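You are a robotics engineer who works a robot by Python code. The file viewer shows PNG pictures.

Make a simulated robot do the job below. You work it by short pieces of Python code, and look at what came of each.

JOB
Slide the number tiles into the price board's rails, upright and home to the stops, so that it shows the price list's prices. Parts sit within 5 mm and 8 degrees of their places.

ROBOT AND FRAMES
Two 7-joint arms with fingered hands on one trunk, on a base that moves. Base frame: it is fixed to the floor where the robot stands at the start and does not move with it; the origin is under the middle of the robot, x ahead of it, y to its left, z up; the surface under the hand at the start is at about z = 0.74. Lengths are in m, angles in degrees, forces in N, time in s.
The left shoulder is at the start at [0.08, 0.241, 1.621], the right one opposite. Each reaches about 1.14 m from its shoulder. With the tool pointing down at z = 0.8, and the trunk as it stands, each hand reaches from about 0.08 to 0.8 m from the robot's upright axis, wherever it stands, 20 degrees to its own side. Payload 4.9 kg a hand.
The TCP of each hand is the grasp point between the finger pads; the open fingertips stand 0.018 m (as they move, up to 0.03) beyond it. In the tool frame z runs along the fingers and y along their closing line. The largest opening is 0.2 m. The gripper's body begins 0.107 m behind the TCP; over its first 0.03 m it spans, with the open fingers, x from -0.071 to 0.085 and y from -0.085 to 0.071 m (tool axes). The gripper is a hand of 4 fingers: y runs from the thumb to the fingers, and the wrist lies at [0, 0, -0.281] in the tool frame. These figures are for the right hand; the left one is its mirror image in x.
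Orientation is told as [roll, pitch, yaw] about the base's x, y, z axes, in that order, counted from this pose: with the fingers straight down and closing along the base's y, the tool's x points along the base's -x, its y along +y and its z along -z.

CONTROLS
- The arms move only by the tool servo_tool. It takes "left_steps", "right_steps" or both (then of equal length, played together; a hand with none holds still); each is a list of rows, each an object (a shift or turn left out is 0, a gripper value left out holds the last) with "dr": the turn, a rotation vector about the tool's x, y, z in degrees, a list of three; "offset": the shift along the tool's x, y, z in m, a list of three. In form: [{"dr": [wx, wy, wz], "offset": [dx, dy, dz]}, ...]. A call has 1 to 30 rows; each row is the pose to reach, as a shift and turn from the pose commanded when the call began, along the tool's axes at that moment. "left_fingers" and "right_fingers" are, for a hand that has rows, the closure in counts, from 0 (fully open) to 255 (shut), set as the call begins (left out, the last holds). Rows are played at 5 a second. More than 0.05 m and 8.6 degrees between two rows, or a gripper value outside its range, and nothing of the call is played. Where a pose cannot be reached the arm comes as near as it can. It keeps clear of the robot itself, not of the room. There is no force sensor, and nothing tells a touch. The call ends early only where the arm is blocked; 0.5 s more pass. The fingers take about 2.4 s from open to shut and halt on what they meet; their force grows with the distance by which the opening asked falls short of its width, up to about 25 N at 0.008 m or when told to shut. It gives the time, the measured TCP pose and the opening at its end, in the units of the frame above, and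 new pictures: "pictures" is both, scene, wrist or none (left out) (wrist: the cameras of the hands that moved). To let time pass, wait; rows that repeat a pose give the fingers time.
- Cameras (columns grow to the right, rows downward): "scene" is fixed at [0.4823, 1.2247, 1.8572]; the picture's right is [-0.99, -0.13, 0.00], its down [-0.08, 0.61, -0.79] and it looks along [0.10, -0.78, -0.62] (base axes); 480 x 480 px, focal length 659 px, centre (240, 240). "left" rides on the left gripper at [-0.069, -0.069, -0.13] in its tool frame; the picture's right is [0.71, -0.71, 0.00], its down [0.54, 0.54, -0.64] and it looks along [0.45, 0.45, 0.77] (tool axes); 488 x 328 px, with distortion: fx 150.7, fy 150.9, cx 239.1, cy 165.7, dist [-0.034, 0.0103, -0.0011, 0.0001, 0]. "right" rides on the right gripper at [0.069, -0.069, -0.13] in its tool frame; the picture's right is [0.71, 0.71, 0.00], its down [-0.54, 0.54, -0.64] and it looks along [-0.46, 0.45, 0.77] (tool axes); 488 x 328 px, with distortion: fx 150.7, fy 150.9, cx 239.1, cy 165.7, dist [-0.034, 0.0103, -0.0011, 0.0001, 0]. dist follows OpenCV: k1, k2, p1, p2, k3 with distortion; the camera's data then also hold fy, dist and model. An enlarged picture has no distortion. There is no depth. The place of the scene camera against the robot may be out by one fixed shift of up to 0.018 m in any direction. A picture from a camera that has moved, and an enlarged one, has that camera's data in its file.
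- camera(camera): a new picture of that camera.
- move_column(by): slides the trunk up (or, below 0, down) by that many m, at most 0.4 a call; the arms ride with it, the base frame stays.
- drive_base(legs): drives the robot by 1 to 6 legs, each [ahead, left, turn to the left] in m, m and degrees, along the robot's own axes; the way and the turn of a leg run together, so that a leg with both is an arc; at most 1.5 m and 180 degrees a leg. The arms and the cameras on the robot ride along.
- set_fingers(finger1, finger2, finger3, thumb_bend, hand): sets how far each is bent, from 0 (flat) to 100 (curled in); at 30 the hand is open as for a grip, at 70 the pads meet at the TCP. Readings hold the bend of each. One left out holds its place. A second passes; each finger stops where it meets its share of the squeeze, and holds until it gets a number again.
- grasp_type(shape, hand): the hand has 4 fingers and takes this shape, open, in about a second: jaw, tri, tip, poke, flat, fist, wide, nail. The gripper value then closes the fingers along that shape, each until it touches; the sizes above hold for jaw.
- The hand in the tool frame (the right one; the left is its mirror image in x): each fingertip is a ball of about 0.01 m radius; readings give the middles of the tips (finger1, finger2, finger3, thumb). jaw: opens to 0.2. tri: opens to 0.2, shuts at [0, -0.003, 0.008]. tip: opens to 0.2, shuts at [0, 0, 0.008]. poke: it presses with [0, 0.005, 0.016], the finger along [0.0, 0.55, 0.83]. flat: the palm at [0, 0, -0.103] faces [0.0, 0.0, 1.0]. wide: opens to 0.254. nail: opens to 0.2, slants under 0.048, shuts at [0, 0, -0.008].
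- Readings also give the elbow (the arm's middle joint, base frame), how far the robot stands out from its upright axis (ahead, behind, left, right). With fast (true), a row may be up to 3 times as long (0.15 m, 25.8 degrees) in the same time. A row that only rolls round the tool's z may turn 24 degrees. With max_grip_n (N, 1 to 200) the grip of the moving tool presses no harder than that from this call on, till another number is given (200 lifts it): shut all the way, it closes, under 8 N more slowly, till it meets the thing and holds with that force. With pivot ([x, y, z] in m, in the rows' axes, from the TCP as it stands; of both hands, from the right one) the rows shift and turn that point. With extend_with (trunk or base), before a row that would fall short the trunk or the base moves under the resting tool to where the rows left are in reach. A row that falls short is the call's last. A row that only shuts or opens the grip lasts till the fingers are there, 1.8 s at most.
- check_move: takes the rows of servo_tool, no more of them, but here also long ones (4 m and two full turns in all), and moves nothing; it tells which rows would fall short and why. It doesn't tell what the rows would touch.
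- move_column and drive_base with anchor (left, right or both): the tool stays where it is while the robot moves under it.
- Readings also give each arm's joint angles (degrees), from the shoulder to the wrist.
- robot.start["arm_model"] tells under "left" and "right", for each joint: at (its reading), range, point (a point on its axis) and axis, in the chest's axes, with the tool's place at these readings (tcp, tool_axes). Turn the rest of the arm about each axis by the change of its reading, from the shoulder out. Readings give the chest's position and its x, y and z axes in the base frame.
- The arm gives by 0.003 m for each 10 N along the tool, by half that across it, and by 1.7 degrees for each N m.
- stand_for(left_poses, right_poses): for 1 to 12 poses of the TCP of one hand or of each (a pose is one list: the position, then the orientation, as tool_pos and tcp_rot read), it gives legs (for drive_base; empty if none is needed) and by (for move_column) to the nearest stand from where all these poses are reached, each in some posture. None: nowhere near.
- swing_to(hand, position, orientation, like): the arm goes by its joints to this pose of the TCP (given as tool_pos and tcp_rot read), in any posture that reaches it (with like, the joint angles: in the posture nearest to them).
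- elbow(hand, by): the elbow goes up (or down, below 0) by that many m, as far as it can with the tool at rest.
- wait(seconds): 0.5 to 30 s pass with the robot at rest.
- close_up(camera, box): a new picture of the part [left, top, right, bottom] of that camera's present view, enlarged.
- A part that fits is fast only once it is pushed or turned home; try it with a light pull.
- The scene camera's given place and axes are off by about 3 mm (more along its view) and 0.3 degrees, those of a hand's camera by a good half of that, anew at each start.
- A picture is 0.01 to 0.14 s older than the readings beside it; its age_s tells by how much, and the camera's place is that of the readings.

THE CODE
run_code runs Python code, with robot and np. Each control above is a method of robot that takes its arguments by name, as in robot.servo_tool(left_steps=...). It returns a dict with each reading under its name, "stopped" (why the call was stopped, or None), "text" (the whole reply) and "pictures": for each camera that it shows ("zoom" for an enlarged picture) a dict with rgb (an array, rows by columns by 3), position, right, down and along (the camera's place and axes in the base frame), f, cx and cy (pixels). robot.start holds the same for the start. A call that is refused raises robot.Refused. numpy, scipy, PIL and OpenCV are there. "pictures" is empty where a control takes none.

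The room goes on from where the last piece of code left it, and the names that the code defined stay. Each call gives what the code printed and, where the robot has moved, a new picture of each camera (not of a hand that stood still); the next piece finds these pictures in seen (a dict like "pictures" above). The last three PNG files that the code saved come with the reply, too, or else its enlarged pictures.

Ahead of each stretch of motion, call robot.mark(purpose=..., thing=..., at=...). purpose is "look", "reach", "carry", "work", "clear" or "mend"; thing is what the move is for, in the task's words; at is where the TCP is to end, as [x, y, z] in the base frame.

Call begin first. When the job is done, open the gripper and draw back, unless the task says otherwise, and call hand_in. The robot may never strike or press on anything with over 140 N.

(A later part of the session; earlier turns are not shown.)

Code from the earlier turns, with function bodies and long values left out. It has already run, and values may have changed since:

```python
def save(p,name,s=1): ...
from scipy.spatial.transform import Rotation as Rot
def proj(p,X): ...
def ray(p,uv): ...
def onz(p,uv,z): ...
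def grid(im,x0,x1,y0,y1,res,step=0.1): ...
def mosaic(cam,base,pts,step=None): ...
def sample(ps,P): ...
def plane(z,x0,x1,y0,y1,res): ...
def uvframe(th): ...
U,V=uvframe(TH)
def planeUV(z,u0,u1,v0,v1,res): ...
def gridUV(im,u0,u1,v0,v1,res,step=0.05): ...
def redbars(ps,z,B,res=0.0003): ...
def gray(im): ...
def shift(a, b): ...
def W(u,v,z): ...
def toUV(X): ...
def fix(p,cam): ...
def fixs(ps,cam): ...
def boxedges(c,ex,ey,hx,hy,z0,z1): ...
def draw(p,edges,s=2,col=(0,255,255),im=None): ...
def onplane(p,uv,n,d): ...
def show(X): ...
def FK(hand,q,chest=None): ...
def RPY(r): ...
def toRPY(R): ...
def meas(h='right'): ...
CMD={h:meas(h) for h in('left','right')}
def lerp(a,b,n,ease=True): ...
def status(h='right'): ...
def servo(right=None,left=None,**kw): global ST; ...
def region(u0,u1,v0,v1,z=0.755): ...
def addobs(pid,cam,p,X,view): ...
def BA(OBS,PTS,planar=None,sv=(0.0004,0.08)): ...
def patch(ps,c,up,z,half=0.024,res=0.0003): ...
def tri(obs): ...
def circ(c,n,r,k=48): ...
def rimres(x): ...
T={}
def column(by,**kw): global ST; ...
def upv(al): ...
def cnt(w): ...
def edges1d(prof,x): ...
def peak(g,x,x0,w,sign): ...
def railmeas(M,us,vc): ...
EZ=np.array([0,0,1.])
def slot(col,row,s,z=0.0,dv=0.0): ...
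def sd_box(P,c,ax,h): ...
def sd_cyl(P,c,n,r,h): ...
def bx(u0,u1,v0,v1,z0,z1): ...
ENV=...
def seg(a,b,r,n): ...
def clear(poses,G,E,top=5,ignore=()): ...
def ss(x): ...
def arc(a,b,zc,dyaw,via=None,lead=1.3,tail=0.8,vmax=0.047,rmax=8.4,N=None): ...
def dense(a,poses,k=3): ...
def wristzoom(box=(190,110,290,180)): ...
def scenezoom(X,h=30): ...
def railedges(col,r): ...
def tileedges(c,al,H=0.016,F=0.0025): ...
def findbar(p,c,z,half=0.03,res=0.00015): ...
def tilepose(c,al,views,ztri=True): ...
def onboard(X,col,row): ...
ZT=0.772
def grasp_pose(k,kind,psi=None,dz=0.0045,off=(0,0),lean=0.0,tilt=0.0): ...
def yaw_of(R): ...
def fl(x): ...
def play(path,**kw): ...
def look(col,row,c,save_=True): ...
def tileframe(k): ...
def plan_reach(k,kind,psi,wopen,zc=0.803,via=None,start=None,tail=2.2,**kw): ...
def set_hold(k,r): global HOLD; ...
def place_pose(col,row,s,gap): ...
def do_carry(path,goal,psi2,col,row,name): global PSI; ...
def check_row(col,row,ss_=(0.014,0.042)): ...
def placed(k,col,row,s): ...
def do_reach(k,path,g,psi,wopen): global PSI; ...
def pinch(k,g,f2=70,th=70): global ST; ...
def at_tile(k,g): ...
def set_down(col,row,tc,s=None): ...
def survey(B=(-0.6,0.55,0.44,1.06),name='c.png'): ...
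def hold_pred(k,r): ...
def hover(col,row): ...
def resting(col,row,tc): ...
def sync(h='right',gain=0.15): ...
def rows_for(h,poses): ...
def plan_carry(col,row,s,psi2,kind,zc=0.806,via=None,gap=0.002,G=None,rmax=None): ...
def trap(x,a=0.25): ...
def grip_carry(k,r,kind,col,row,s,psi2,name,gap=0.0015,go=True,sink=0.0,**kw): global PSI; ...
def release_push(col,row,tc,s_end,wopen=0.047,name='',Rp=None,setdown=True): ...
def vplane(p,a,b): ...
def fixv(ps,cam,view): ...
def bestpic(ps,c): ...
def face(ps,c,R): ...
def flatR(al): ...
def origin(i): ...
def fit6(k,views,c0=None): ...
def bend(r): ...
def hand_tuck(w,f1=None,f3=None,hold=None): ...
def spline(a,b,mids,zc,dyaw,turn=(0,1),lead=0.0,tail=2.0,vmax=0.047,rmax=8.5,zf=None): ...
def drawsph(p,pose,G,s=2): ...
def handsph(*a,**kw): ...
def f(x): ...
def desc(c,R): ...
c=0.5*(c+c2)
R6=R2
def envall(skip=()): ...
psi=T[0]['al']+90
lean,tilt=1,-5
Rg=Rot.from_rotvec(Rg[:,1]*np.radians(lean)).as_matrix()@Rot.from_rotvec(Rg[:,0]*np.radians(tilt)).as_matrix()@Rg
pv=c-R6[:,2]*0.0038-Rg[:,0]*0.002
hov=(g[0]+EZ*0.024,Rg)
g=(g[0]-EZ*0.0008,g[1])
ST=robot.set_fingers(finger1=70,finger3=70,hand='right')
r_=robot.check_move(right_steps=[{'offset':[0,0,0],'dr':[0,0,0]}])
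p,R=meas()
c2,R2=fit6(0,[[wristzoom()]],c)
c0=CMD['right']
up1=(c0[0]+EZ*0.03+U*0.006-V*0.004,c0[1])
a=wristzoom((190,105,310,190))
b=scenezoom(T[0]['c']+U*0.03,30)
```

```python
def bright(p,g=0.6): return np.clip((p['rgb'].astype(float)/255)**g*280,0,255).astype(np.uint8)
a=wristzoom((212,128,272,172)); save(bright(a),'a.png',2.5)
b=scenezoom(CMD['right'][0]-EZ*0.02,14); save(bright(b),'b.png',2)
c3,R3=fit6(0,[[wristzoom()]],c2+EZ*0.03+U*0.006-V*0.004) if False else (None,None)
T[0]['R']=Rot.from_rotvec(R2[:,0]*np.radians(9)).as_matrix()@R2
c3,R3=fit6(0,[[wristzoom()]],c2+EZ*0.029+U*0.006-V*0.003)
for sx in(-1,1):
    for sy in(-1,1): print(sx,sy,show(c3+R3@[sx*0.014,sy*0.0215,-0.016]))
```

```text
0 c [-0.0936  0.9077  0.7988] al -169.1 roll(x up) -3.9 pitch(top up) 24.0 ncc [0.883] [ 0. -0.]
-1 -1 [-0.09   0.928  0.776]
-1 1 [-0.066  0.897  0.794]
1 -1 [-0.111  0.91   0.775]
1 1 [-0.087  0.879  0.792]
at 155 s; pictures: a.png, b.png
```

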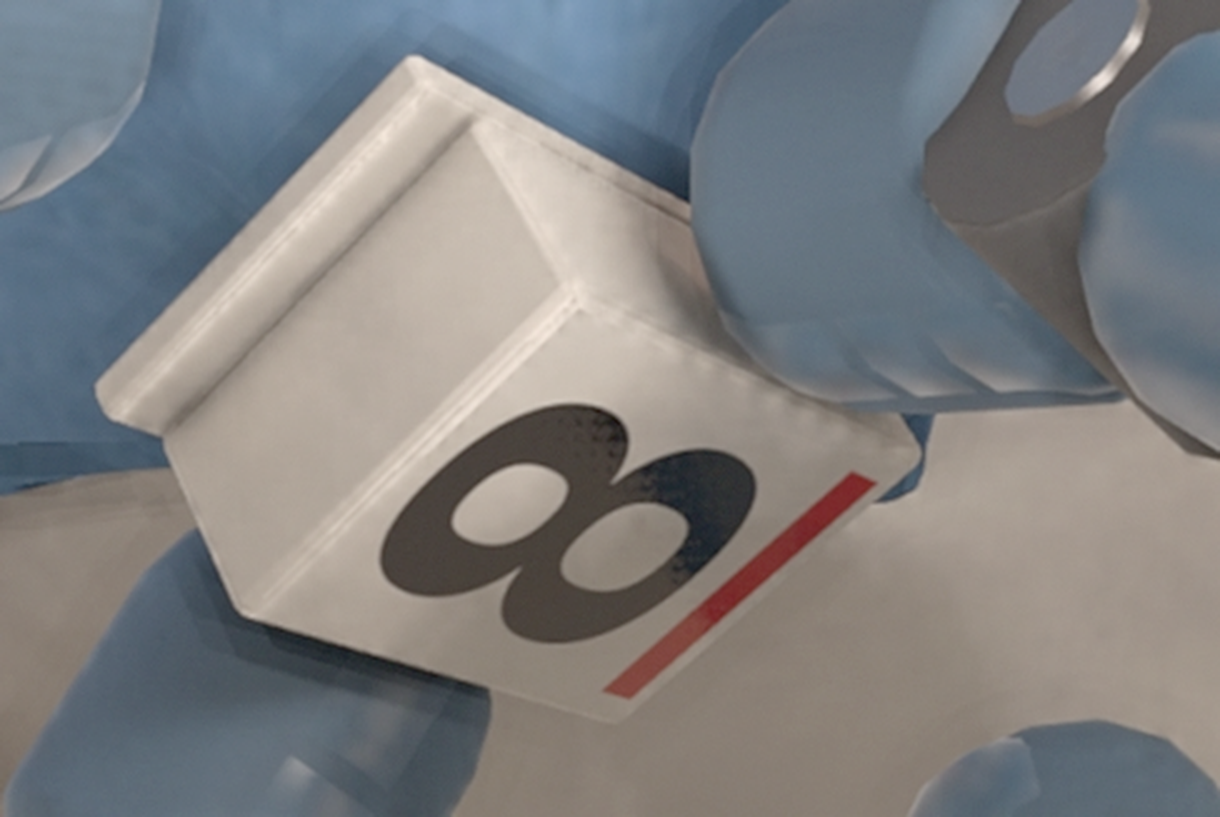

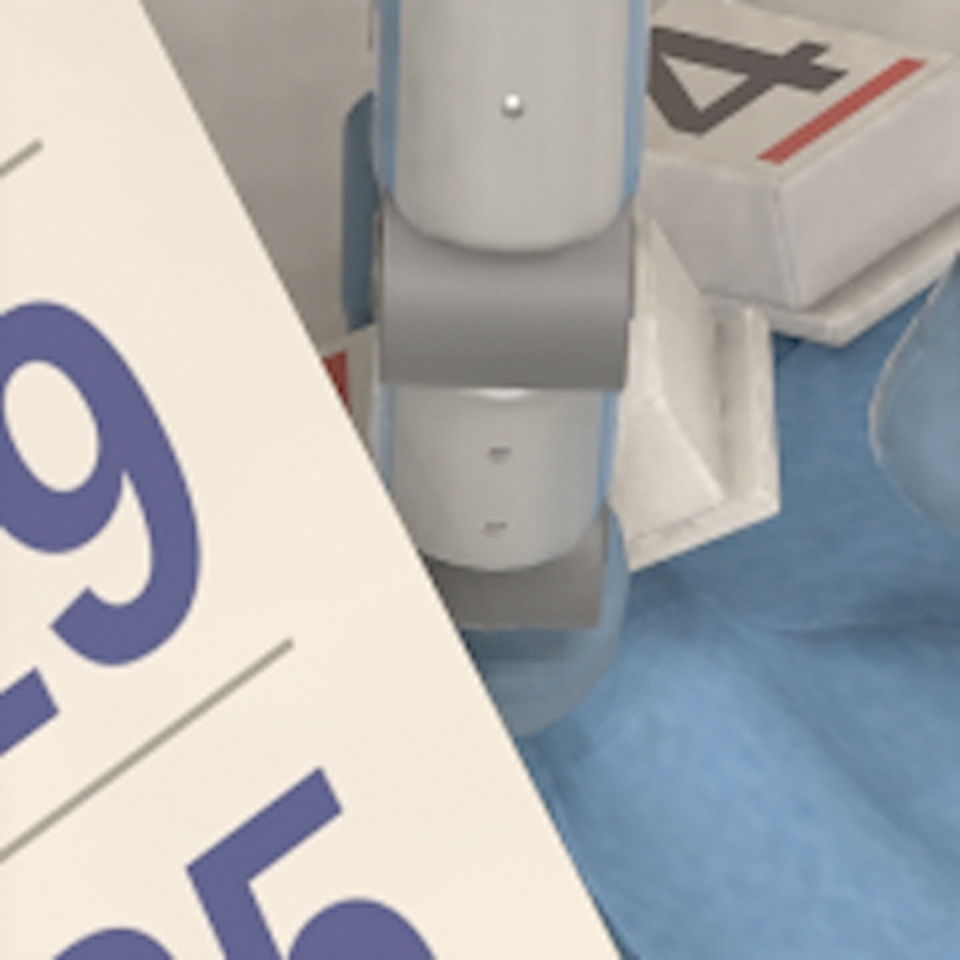

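```python
PSI=psi
robot.mark(purpose='mend',thing='number tile 8, turn it out of the cloth',at=fl(W(-0.068,0.895,0.803)))
c0=CMD['right']; m1=(W(-0.074,0.898,0.803),RPY([0,0,psi+8])); m2=(W(-0.068,0.895,0.803),RPY([0,0,psi+90]))
path=lerp(c0,m1,3,False)+lerp(m1,m2,11,False)
G=hand_tuck(0.07,0.024,0.024); print(clear(dense(c0,path),G,envall([0]),5))
servo(right=path); PSI=psi+90; print(ST['right_fingertips'],ST['right_bend'])
a=wristzoom((190,105,310,190)); save(bright(a,0.75),'a.png',2)
b=scenezoom(CMD['right'][0]-EZ*0.03,24); save(bright(b,0.75),'b.png',2)
```

```text
[('f2/card', 15.5, 32), ('f1/card', 15.8, 0), ('body/card', 18.1, 0), ('thtip/T1', 29.9, 0), ('thtip/T4', 33.0, 38)]
t=158.2 right uvz [-0.0682  0.8956  0.805 ] rot [-0.1, 0.0, 11.2] err mm [ 0.7 -0.1  2. ] deg [-0.1  -0.02 -0.1 ] w 0.0363 q [36.2, 66.3, -88.9, 54.5, 69.6, -77.2, -80.9] chest z 1.3717 stopped None
[[0.0248, -0.0003, 0.0103], [-0.0001, 0.0451, 0.0087], [-0.0206, -0.0003, 0.0102], [-0.0008, -0.0445, 0.008]] [64.0, 56.0, 65.0, 56.0]
at 159 s; pictures: scene, right, a.png, b.png
```

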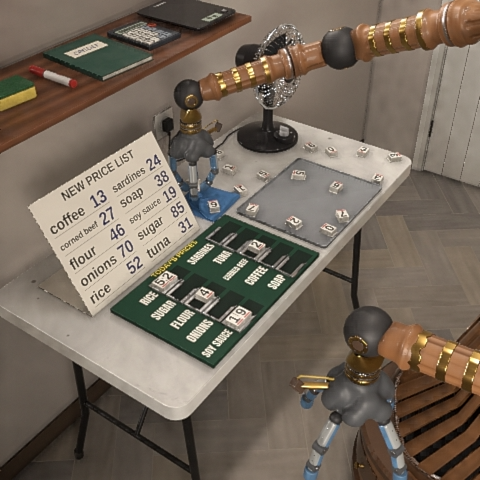

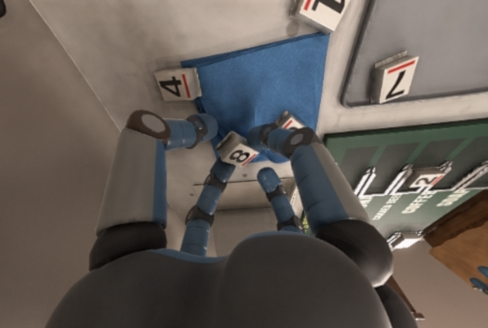

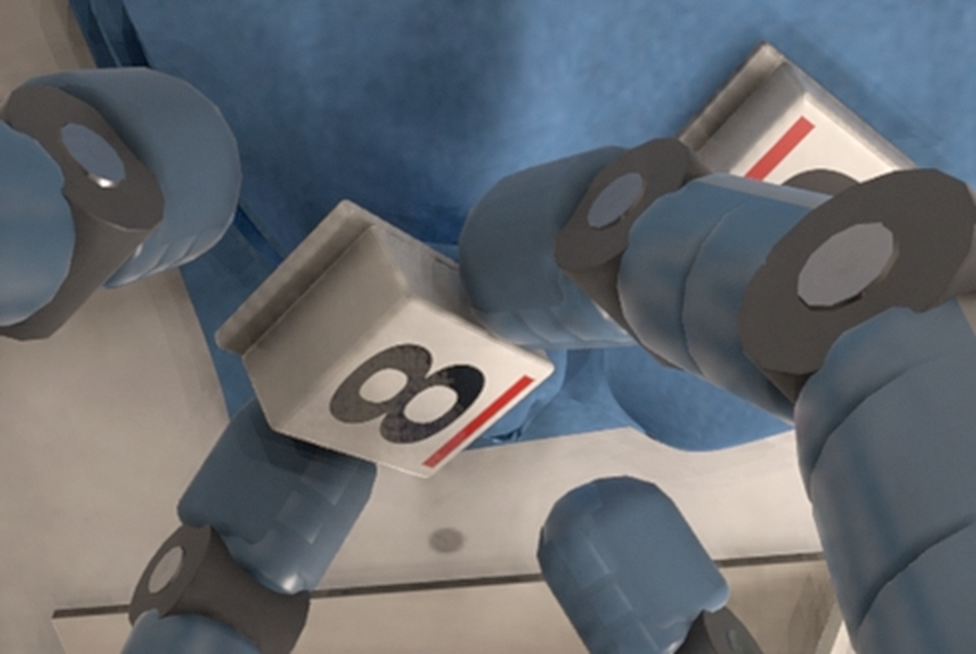

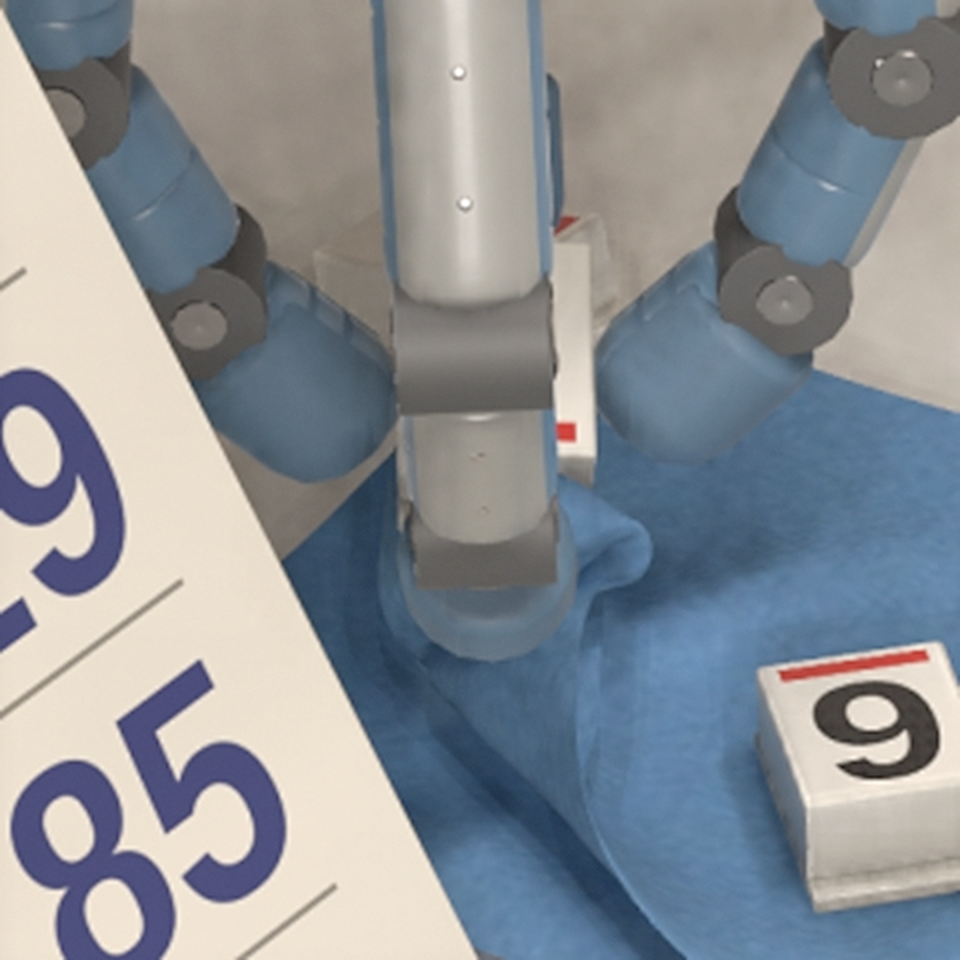

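```python
a=wristzoom((232,148,272,176)); save(bright(a,0.55),'a.png',2.5)
b=scenezoom(CMD['right'][0]-EZ*0.025-V*0.01-U*0.01,10); save(bright(b,0.6),'b.png',2)
```

```text
at 161 s; pictures: a.png, b.png
```

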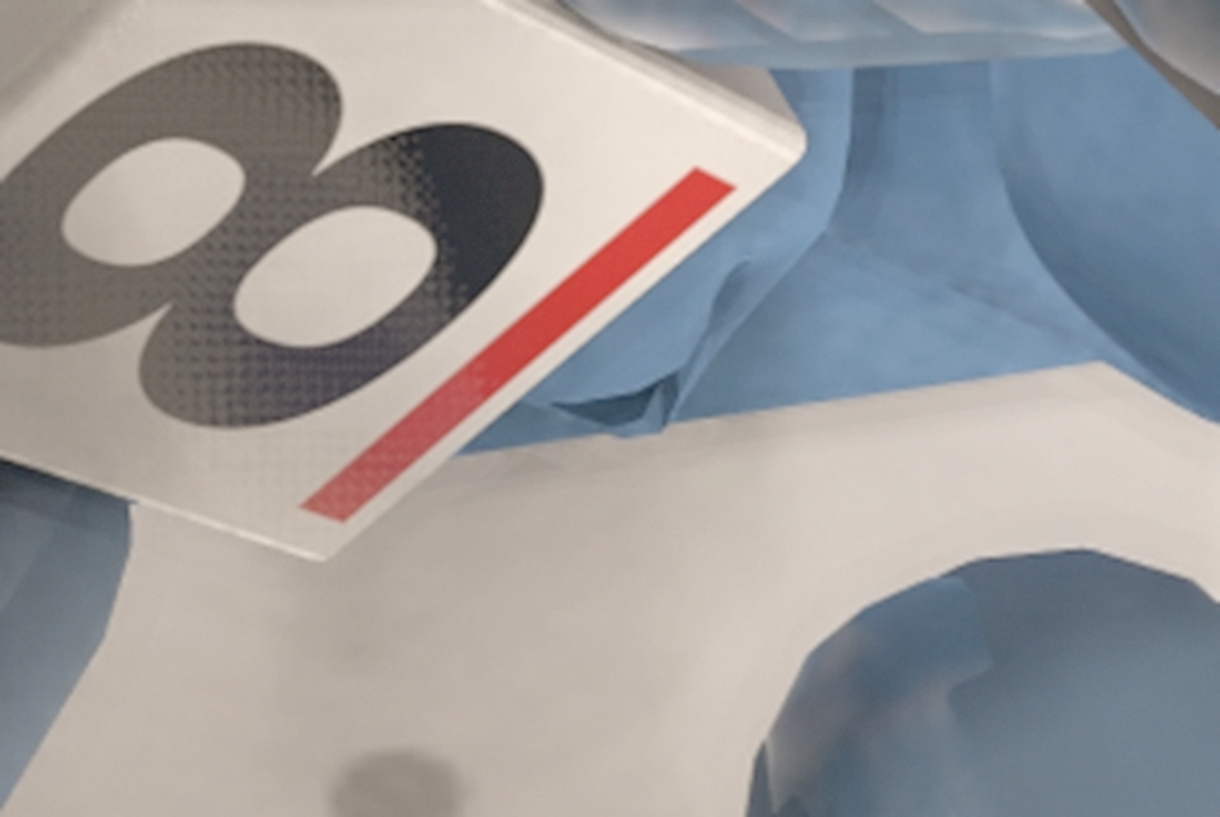

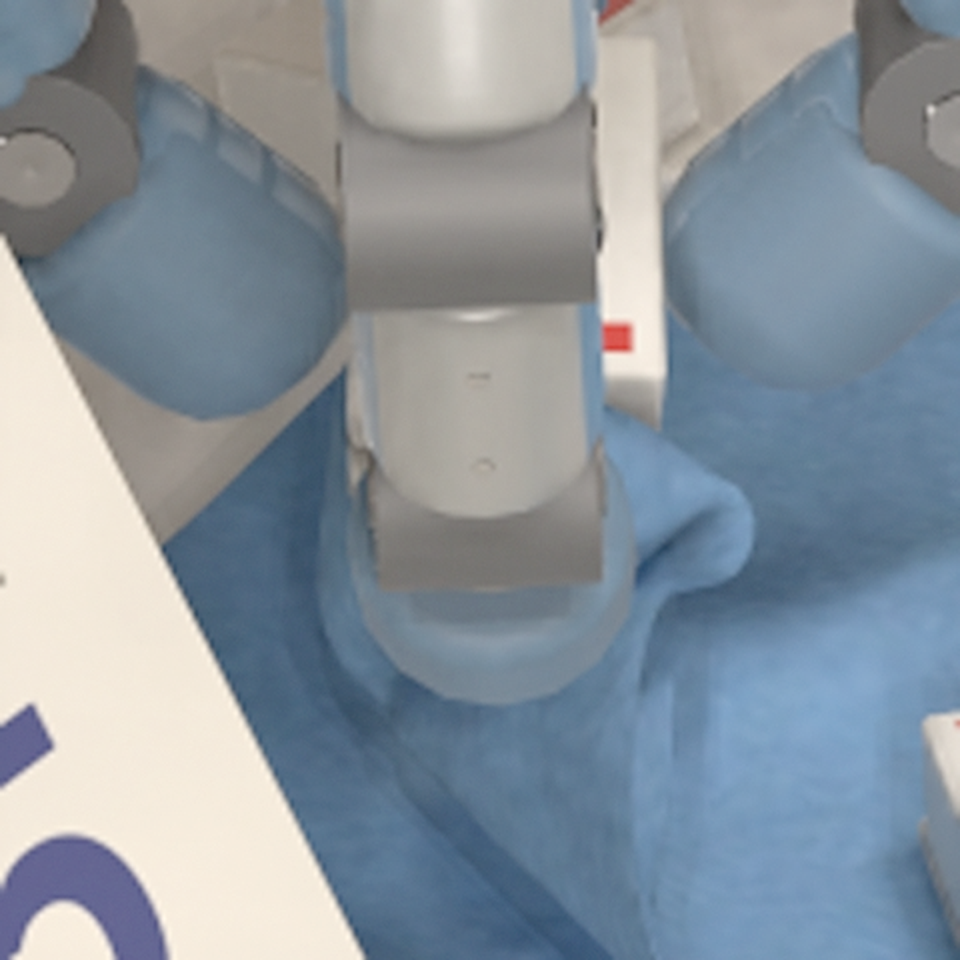

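```python
def leanR(R,du=0,dv=0):
    """lean the top of the tool by du degrees toward +u and dv toward +v"""
    return Rot.from_rotvec(np.radians(du)*V-np.radians(dv)*U).as_matrix()@R
print(show(-leanR(RPY([0,0,0]),10,0)[:,2]),show(-leanR(RPY([0,0,0]),0,10)[:,2]))
c0=CMD['right']; m=(W(-0.080,0.950,0.800),leanR(RPY([0,0,PSI+10]),3,-12))
path=lerp(c0,m,7); print(clear(dense(c0,path),hand_tuck(0.07,0.024,0.024),envall([0]),5)); print(robot.check_move(right_steps=rows_for('right',path))['text'])
```

```text
[0.174 0.    0.985] [0.    0.174 0.985]
[('f2/card', 27.9, 8), ('body/card', 28.6, 15), ('f2tip/cloth', 31.8, 20), ('f1/cloth', 32.9, 20), ('thtip/T4', 33.6, 0)]
every row is in reach
right fingertips at the last pose, as now bent (base frame): [[0.862, -0.37, 0.787], [0.868, -0.319, 0.786], [0.904, -0.353, 0.795], [0.9, -0.403, 0.798]]
at 161 s; pictures: scene
```

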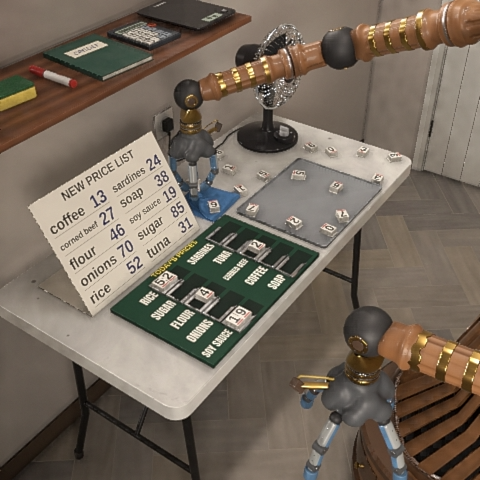

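```python
robot.mark(purpose='mend',thing='number tile 8, draw it out of the cloth',at=fl(m[0]))
servo(right=path); PSI+=10; print(ST['right_fingertips'],ST['right_bend'])
a=wristzoom((180,95,330,200)); save(bright(a,0.7),'a.png',2.5)
b=scenezoom(W(-0.05,0.88,0.76),28); save(bright(b,0.75),'b.png',2)
tilepose(T[1]['c'],T[1]['al'],[b],False)
```

```text
t=162.5 right uvz [-0.079   0.9495  0.8007] rot [-7.2, -10.3, 22.0] err mm [-0.9 -0.7  0.7] deg [-0.11 -0.15  0.04] w 0.0363 q [36.5, 66.4, -91.1, 54.4, 63.4, -65.2, -88.3] chest z 1.3724 stopped None
[[0.0248, -0.0003, 0.0103], [-0.0001, 0.0451, 0.0087], [-0.0206, -0.0003, 0.0102], [-0.0008, -0.0445, 0.008]] [64.0, 56.0, 65.0, 56.0]
at 163 s; pictures: scene, right, a.png, b.png
```

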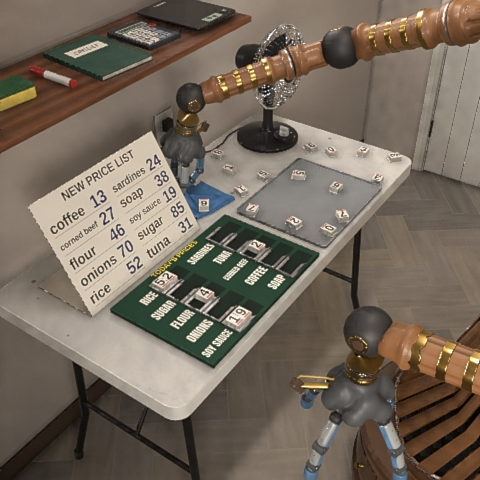

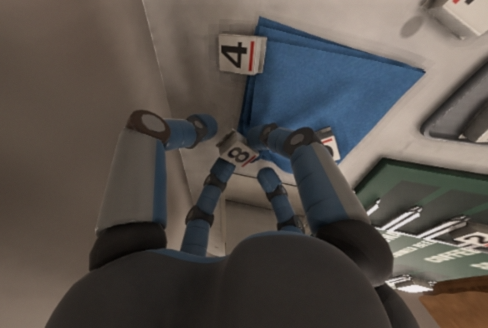

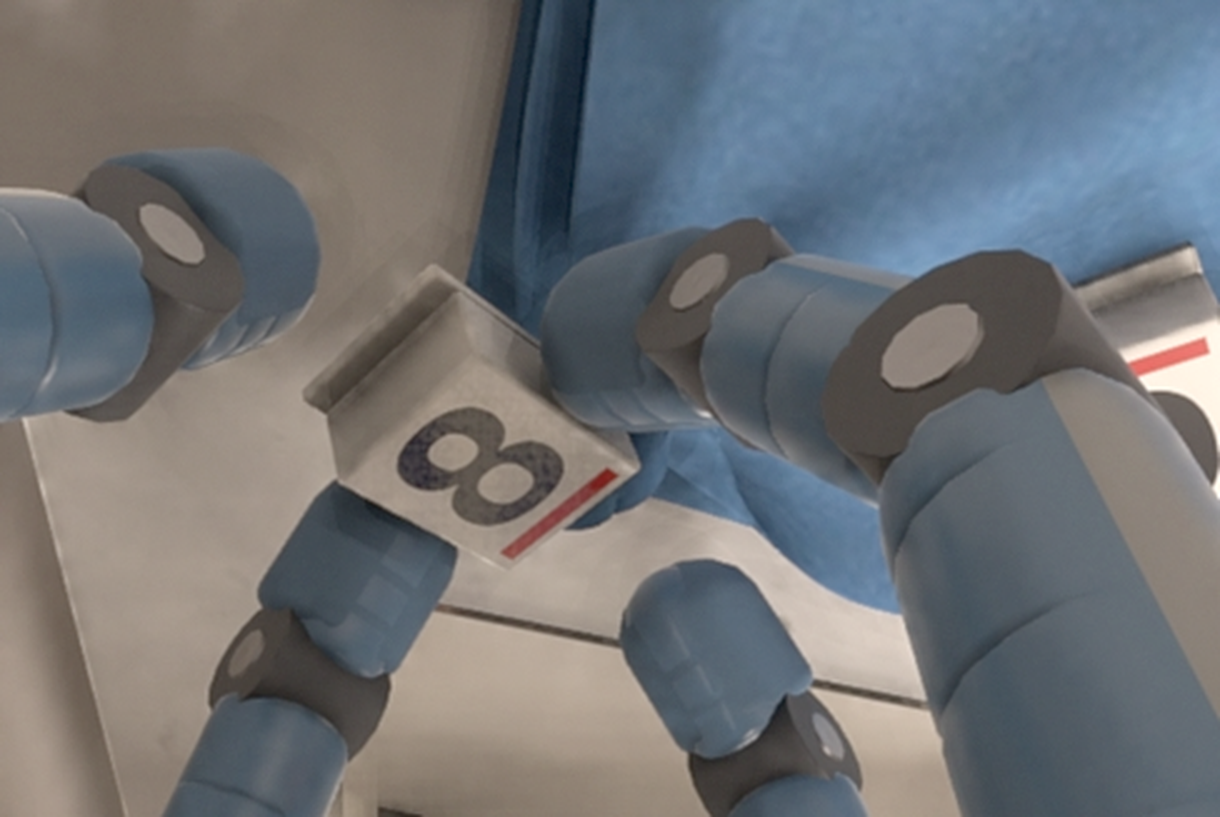

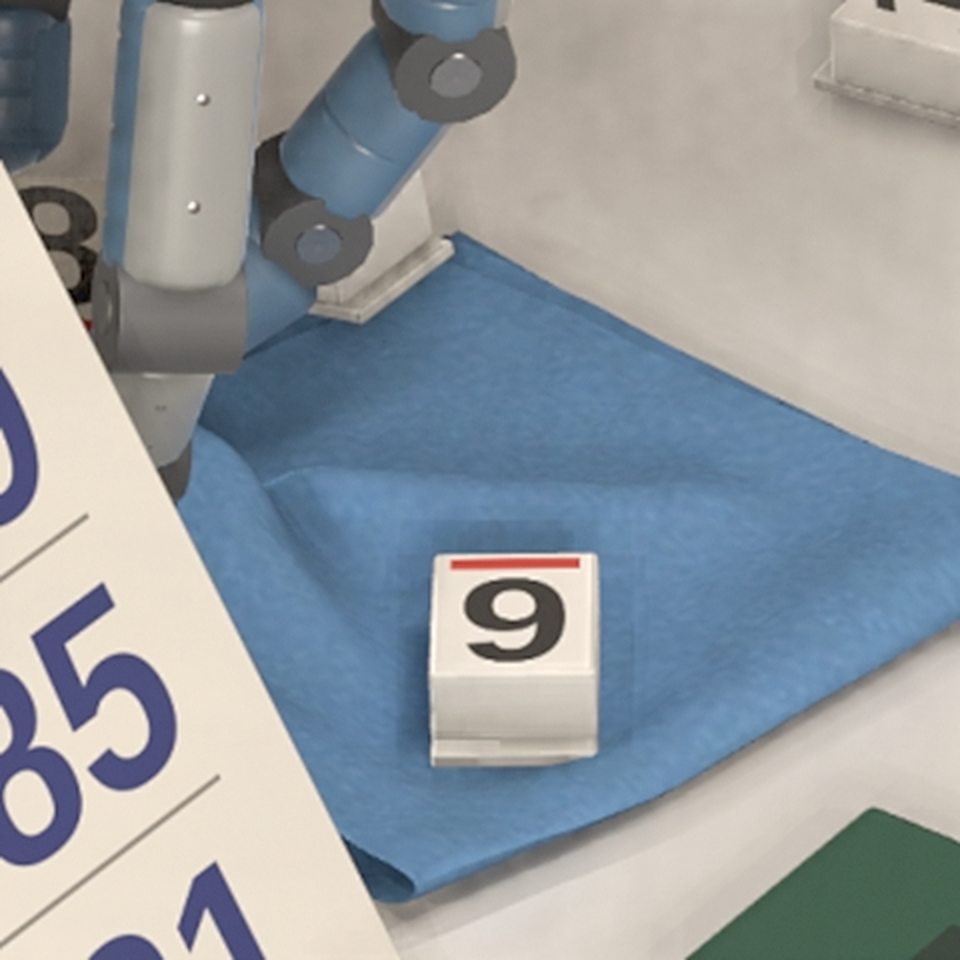

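```python
S=robot.camera(camera='scene')['pictures']['scene']; Wv=robot.camera(camera='right')['pictures']['right']
B=(-0.2,0.16,0.72,1.04); res=0.0005
Ms=fixs(mosaic('scene',S,region(*B)),'scene'); Mw=fixs(mosaic('right',Wv,region(*B)),'right')
save(np.hstack([gridUV(sample(M,planeUV(0.744,*B,res)),*B,res,0.02) for M in (Ms,Mw)]),'a.png')
for M in (Ms,Mw):
    for t in redbars(M,0.760,B): print(show(t['c']+0.014*np.r_[t['up'],0]),round(t['ang'],1),round(t['L'],4))
    print()
```

```text
[0.123 0.903 0.76 ] -20.2 0.0215
[-0.077  0.852  0.76 ] 98.7 0.0213
[0.045 0.805 0.76 ] 131.1 0.0215
[0.151 0.794 0.76 ] -37.3 0.0215
[-0.019  0.725  0.76 ] 79.6 0.0184

[0.007 0.967 0.76 ] -26.6 0.0213
at 163 s; pictures: a.png
```

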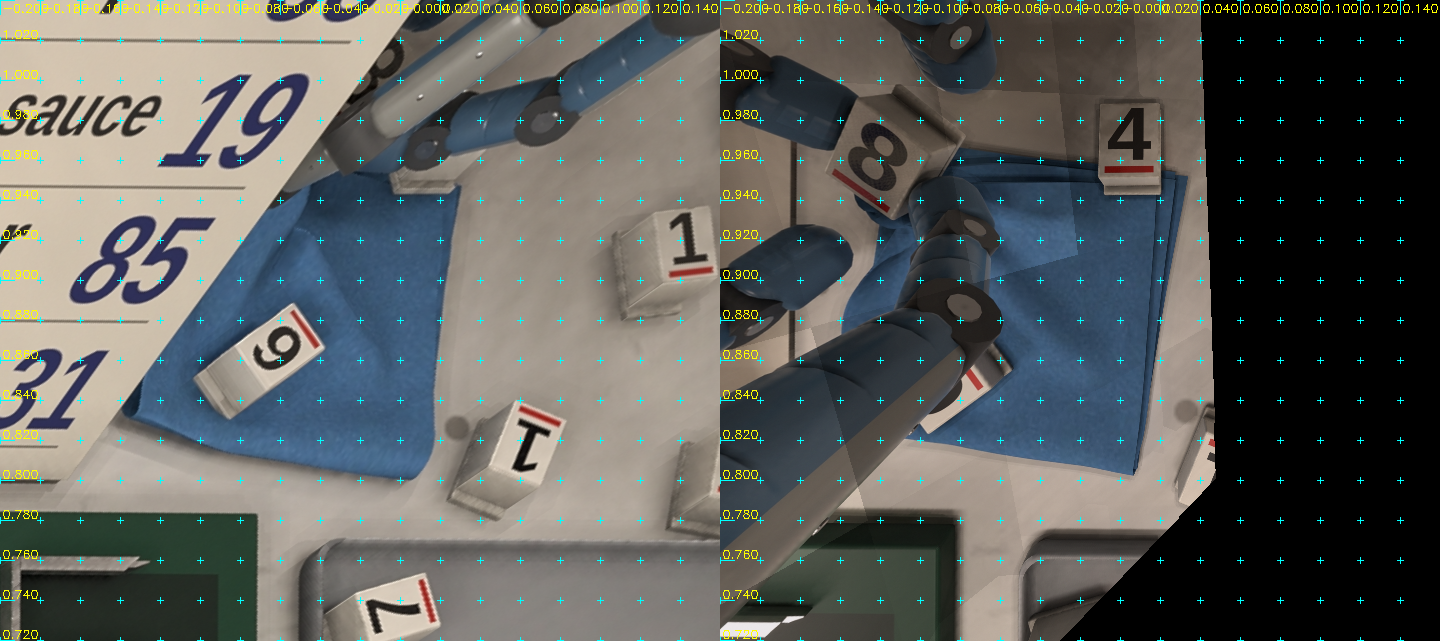

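```python
T[1].update(c=W(-0.0785,0.851,0.761),al=98.7); T[4].update(c=W(0.007,0.967,0.759),al=-26.6); T[4]['R']=Rot.from_euler('z',-5.2,degrees=True).as_matrix()@T[4]['R']
T[6].update(c=onz(fix(S,'scene'),proj(fix(S,'scene'),W(0.045,0.805,0.76)),0.756),al=131.1); T[6].pop('R',None); print(show(T[6]['c']))
ENV['cloth']=('b',W(-0.064,0.885,0.7425),np.stack([upv(-27-9-90),upv(-27-9),EZ],1),np.array([0.073,0.075,0.003]))
def tiltR(psi,tilt): R=RPY([0,0,psi]); return Rot.from_rotvec(R[:,0]*np.radians(tilt)).as_matrix()@R
Rp=tiltR(60,24); pin=(W(-0.074,0.950,0.7425+0.0363),Rp); above=(pin[0]+EZ*0.012,Rp)
G=hand_tuck(0.07,0.024,0.024); c0=CMD['right']; path=lerp(c0,above,8)
print(clear(dense(c0,path),G,envall([0]),6)); print(clear([pin],G,envall([0]),8))
print(show(pin[0]+Rp@[0,0.045,0.0087])); print(robot.check_move(right_steps=rows_for('right',path+[pin,(pin[0]-Rp[:,1]*0.035,Rp)]))['text'])
```

```text
[0.05  0.808 0.756]
[('f2tip/cloth', 9.7, 23), ('f2tip/table', 15.2, 23), ('f2/T1', 16.1, 23), ('body/card', 16.7, 21), ('f2/cloth', 16.7, 23), ('f2/table', 22.2, 23)]
[('f2tip/cloth', -2.3, 0), ('f2tip/table', 3.2, 0), ('f2/cloth', 4.7, 0), ('f2/T1', 6.9, 0), ('f2/table', 10.2, 0), ('f1/cloth', 16.0, 0), ('f3/cloth', 16.0, 0), ('f2/F1', 16.2, 0)]
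[-0.076  0.912  0.753]
every row is in reach
right fingertips at the last pose, as now bent (base frame): [[0.898, -0.405, 0.785], [0.875, -0.363, 0.767], [0.921, -0.366, 0.785], [0.946, -0.404, 0.805]]
at 163 s; pictures: scene
```

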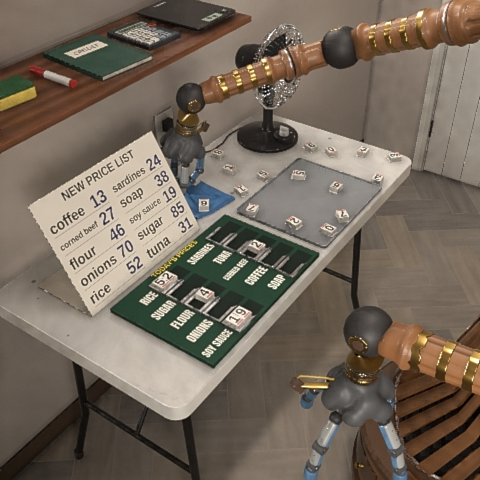

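```python
pin=(W(-0.077,0.947,0.7425+0.0363),Rp); above=(pin[0]+EZ*0.012,Rp)
robot.mark(purpose='mend',thing='hold the cloth down beside number tile 8',at=fl(pin[0]))
servo(right=lerp(CMD['right'],above,8)); PSI=60; print(ST['right_fingertips'],ST['right_bend'])
a=wristzoom((190,110,310,195)); save(bright(a,0.65),'a.png',2.5)
b=scenezoom(W(-0.07,0.91,0.76),22); save(bright(b,0.7),'b.png',2)
```

```text
t=165.9 right uvz [-0.0749  0.9455  0.7927] rot [-24.0, 0.0, 59.7] err mm [-2.2 -1.2  1.9] deg [ 0.   0.  -0.3] w 0.0363 q [39.1, 69.4, -103.7, 65.6, 51.3, -60.0, -107.6] chest z 1.3708 stopped None
[[0.0248, -0.0003, 0.0103], [-0.0001, 0.0451, 0.0087], [-0.0206, -0.0003, 0.0102], [-0.0008, -0.0445, 0.008]] [64.0, 56.0, 65.0, 56.0]
at 166 s; pictures: scene, right, a.png, b.png
```

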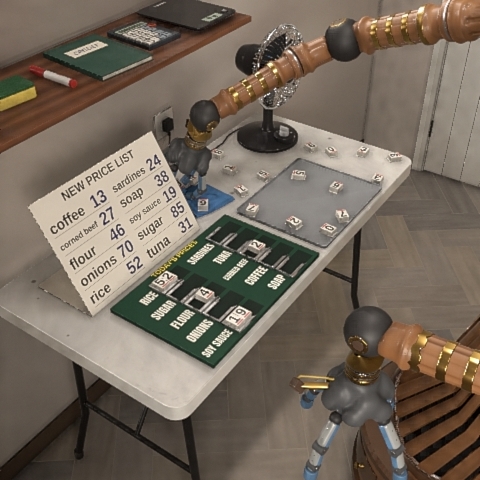

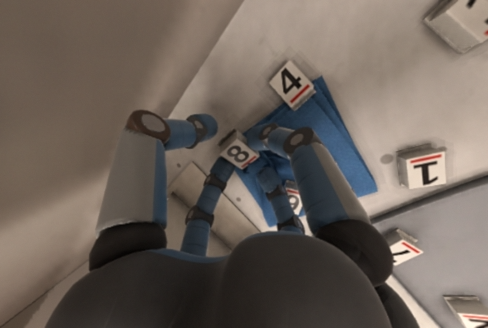

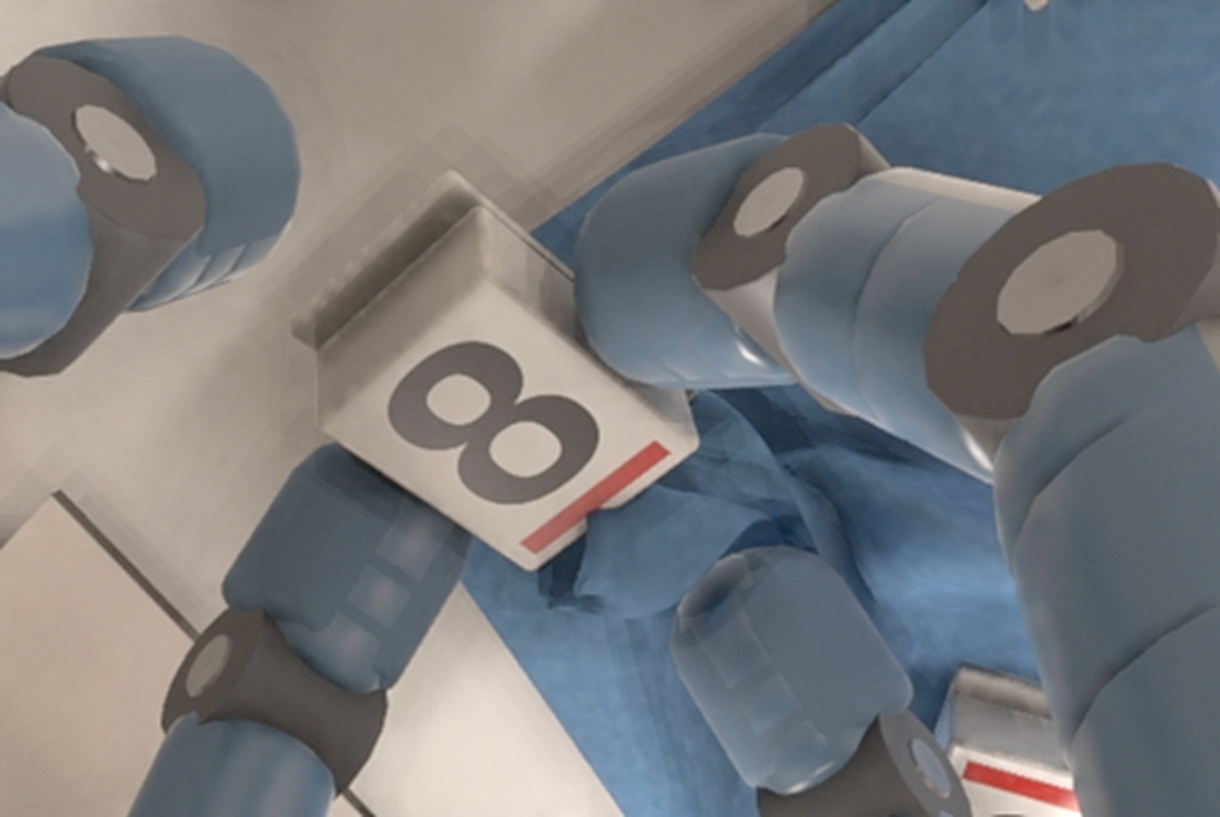

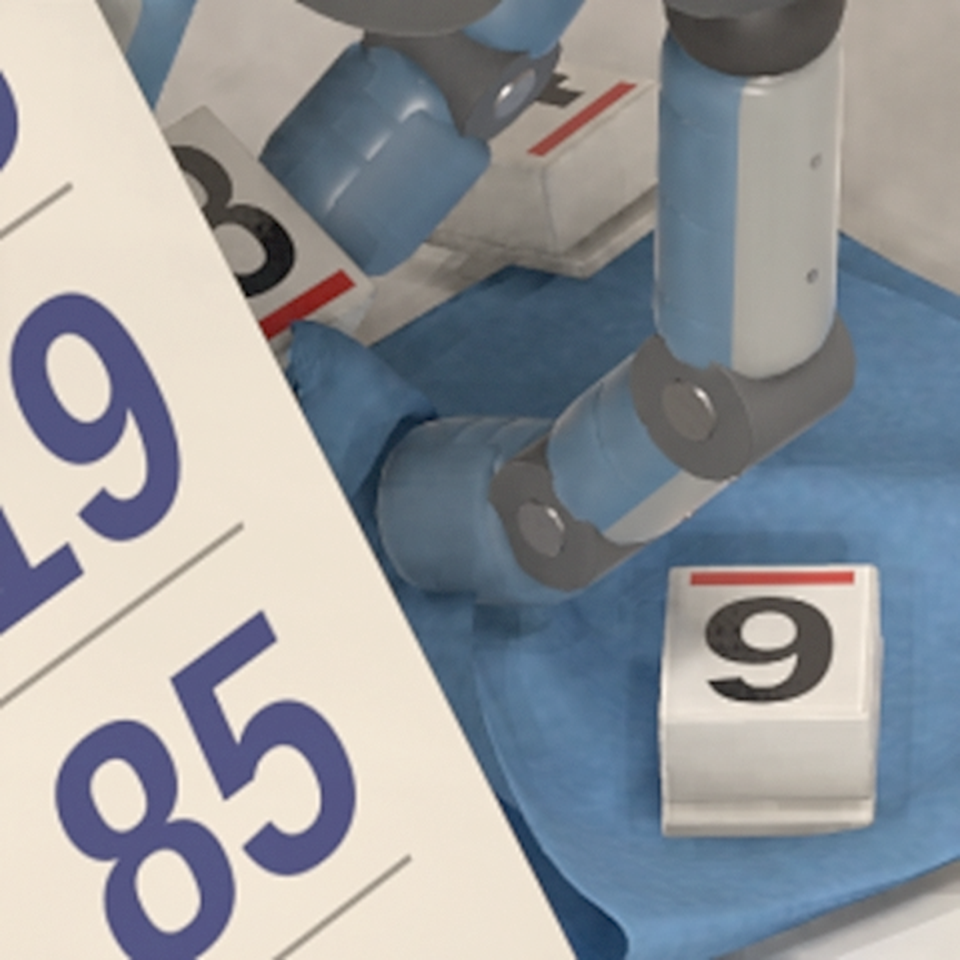

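```python
servo(right=lerp(CMD['right'],(pin[0]-EZ*0.001,Rp),3)); print(ST['right_fingertips'],ST['right_bend'])
a=wristzoom((190,110,310,195)); save(bright(a,0.65),'a.png',2)
ST=robot.set_fingers(finger2=42,hand='right'); status(); print(ST['right_fingertips'],ST['right_bend'])
c0=CMD['right']; servo(right=lerp(c0,(c0[0]-Rp[:,1]*0.018,Rp),4,False)); print(ST['right_fingertips'],ST['right_bend'])
a=wristzoom((190,110,320,205)); save(bright(a,0.65),'b.png',2)
b=scenezoom(W(-0.07,0.91,0.76),22); save(bright(b,0.7),'c.png',2)
```

```text
t=166.8 right uvz [-0.0762  0.946   0.7807] rot [-23.9, 0.1, 59.7] err mm [-1.2 -0.3  2.9] deg [-0.04  0.14 -0.3 ] w 0.0363 q [38.4, 68.4, -103.8, 63.9, 50.9, -59.0, -108.0] chest z 1.3708 stopped None
[[0.0248, -0.0003, 0.0103], [0.0, 0.045, 0.0083], [-0.0206, -0.0003, 0.0102], [-0.0008, -0.0445, 0.008]] [64.0, 56.0, 65.0, 56.0]
t=167.8 right uvz [-0.0761  0.9462  0.7812] rot [-23.9, 0.1, 59.7] err mm [-1.1 -0.4  3.4] deg [-0.04  0.14 -0.3 ] w 0.0363 q [38.4, 68.4, -103.7, 63.9, 51.0, -59.1, -108.0] chest z 1.3708 stopped None
[[0.0248, -0.0003, 0.0103], [0.0003, 0.048, 0.0069], [-0.0211, -0.0002, 0.0112], [-0.0008, -0.0445, 0.008]] [64.0, 55.0, 65.0, 56.0]
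t=169.0 right uvz [-0.0758  0.9643  0.7861] rot [-23.9, 0.1, 59.7] err mm [ 0.6 -0.7  1. ] deg [-0.04  0.14 -0.3 ] w 0.0363 q [37.1, 68.8, -102.5, 60.4, 52.7, -58.4, -110.8] chest z 1.3708 stopped None
[[0.0248, -0.0003, 0.0103], [0.0007, 0.0524, 0.0089], [-0.0211, -0.0002, 0.0112], [-0.0008, -0.0445, 0.008]] [64.0, 53.0, 65.0, 56.0]
at 169 s; pictures: scene, right, a.png, b.png, c.png
```

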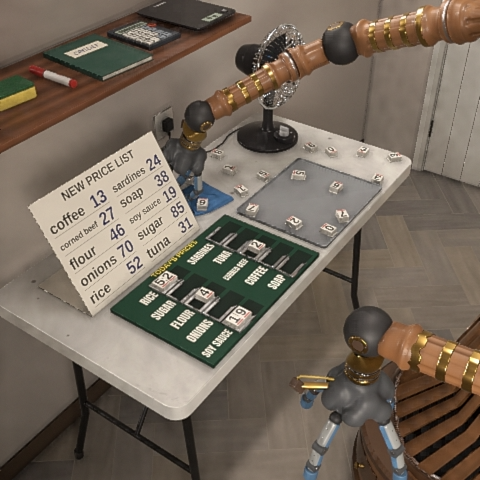

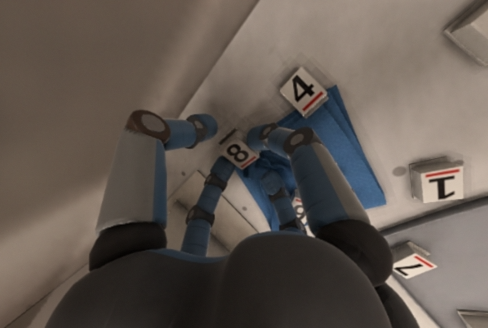

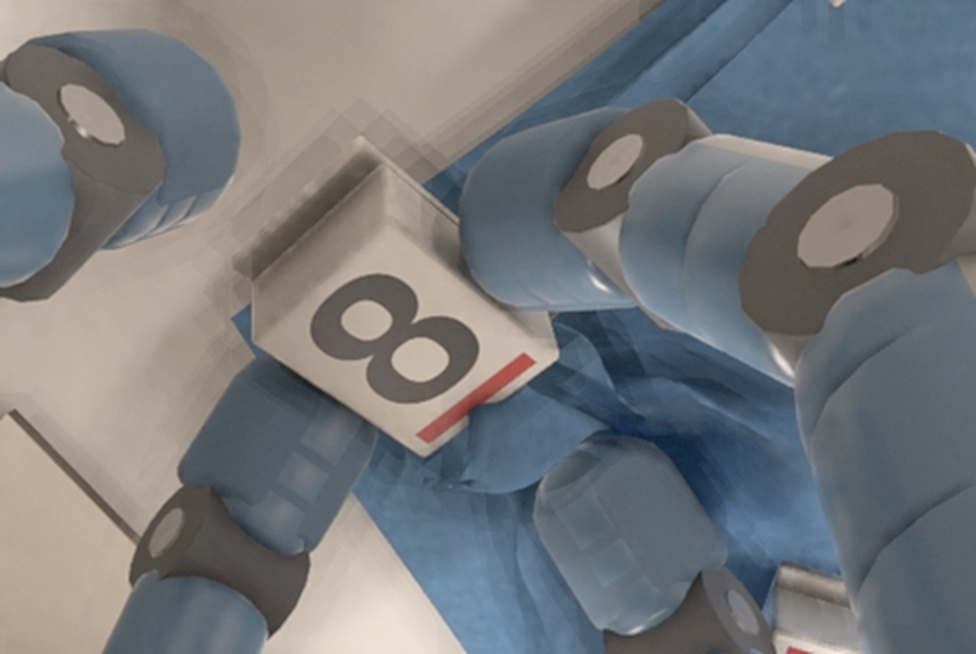

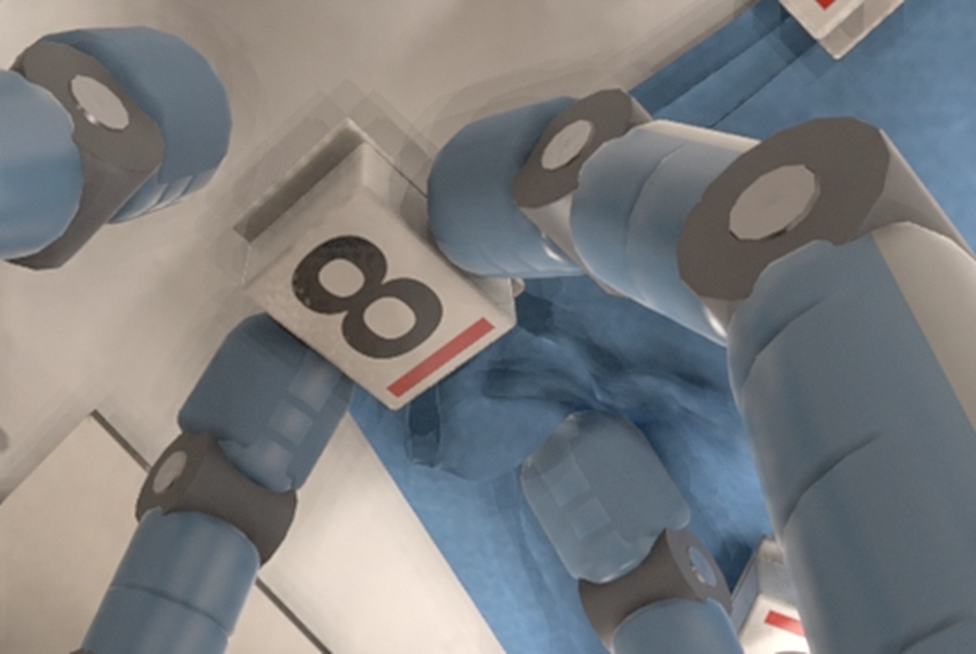

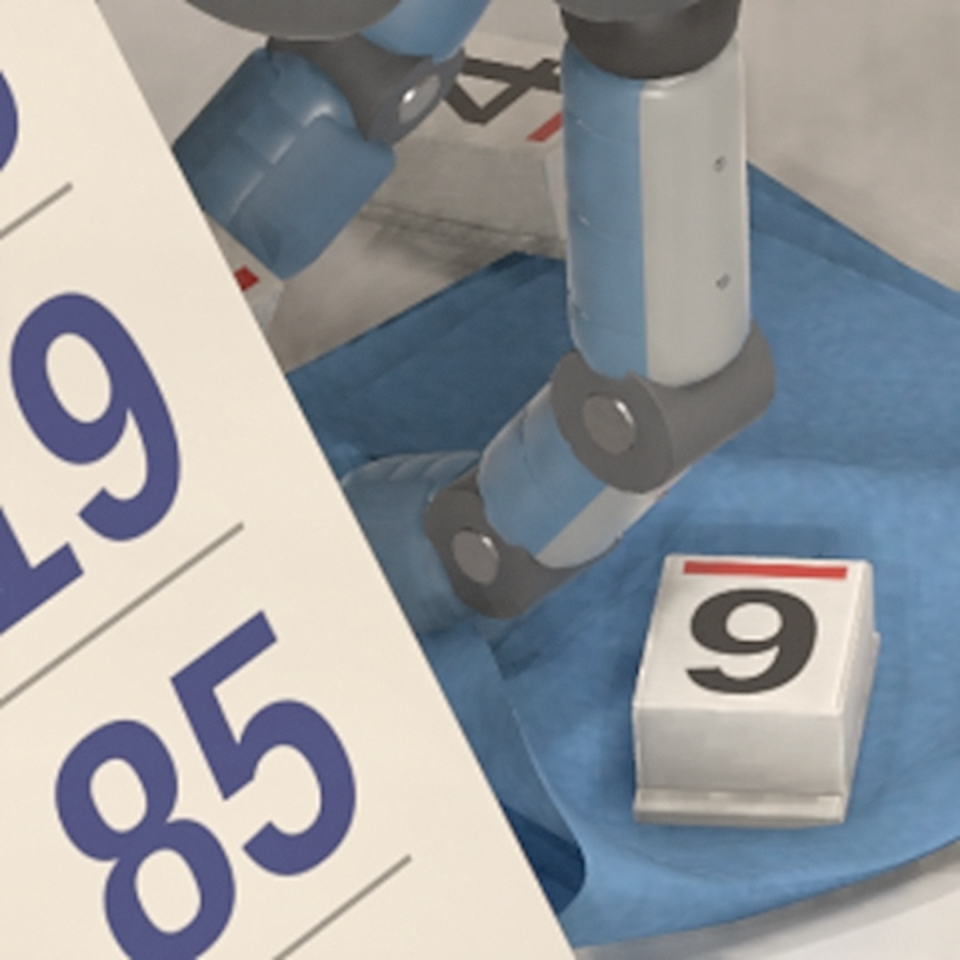

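```python
ST=robot.wait(seconds=1.5); status(); print(ST['right_fingertips'],ST['right_bend'])
a=wristzoom((215,135,295,195)); save(bright(a,0.6),'b.png',2.5)
b=scenezoom(W(-0.07,0.91,0.76),22); save(bright(b,0.7),'c.png',2)
```

```text
t=170.6 right uvz [-0.0751  0.9623  0.7855] rot [-24.0, 0.2, 59.7] err mm [-1.5 -0.5  0.4] deg [-0.17  0.1  -0.3 ] w 0.0363 q [37.1, 68.8, -102.6, 60.5, 52.6, -58.3, -110.8] chest z 1.3708 stopped None
[[0.0248, -0.0003, 0.0103], [0.0007, 0.0524, 0.0089], [-0.0211, -0.0002, 0.0112], [-0.0008, -0.0445, 0.008]] [64.0, 53.0, 65.0, 56.0]
at 171 s; pictures: scene, b.png, c.png
```

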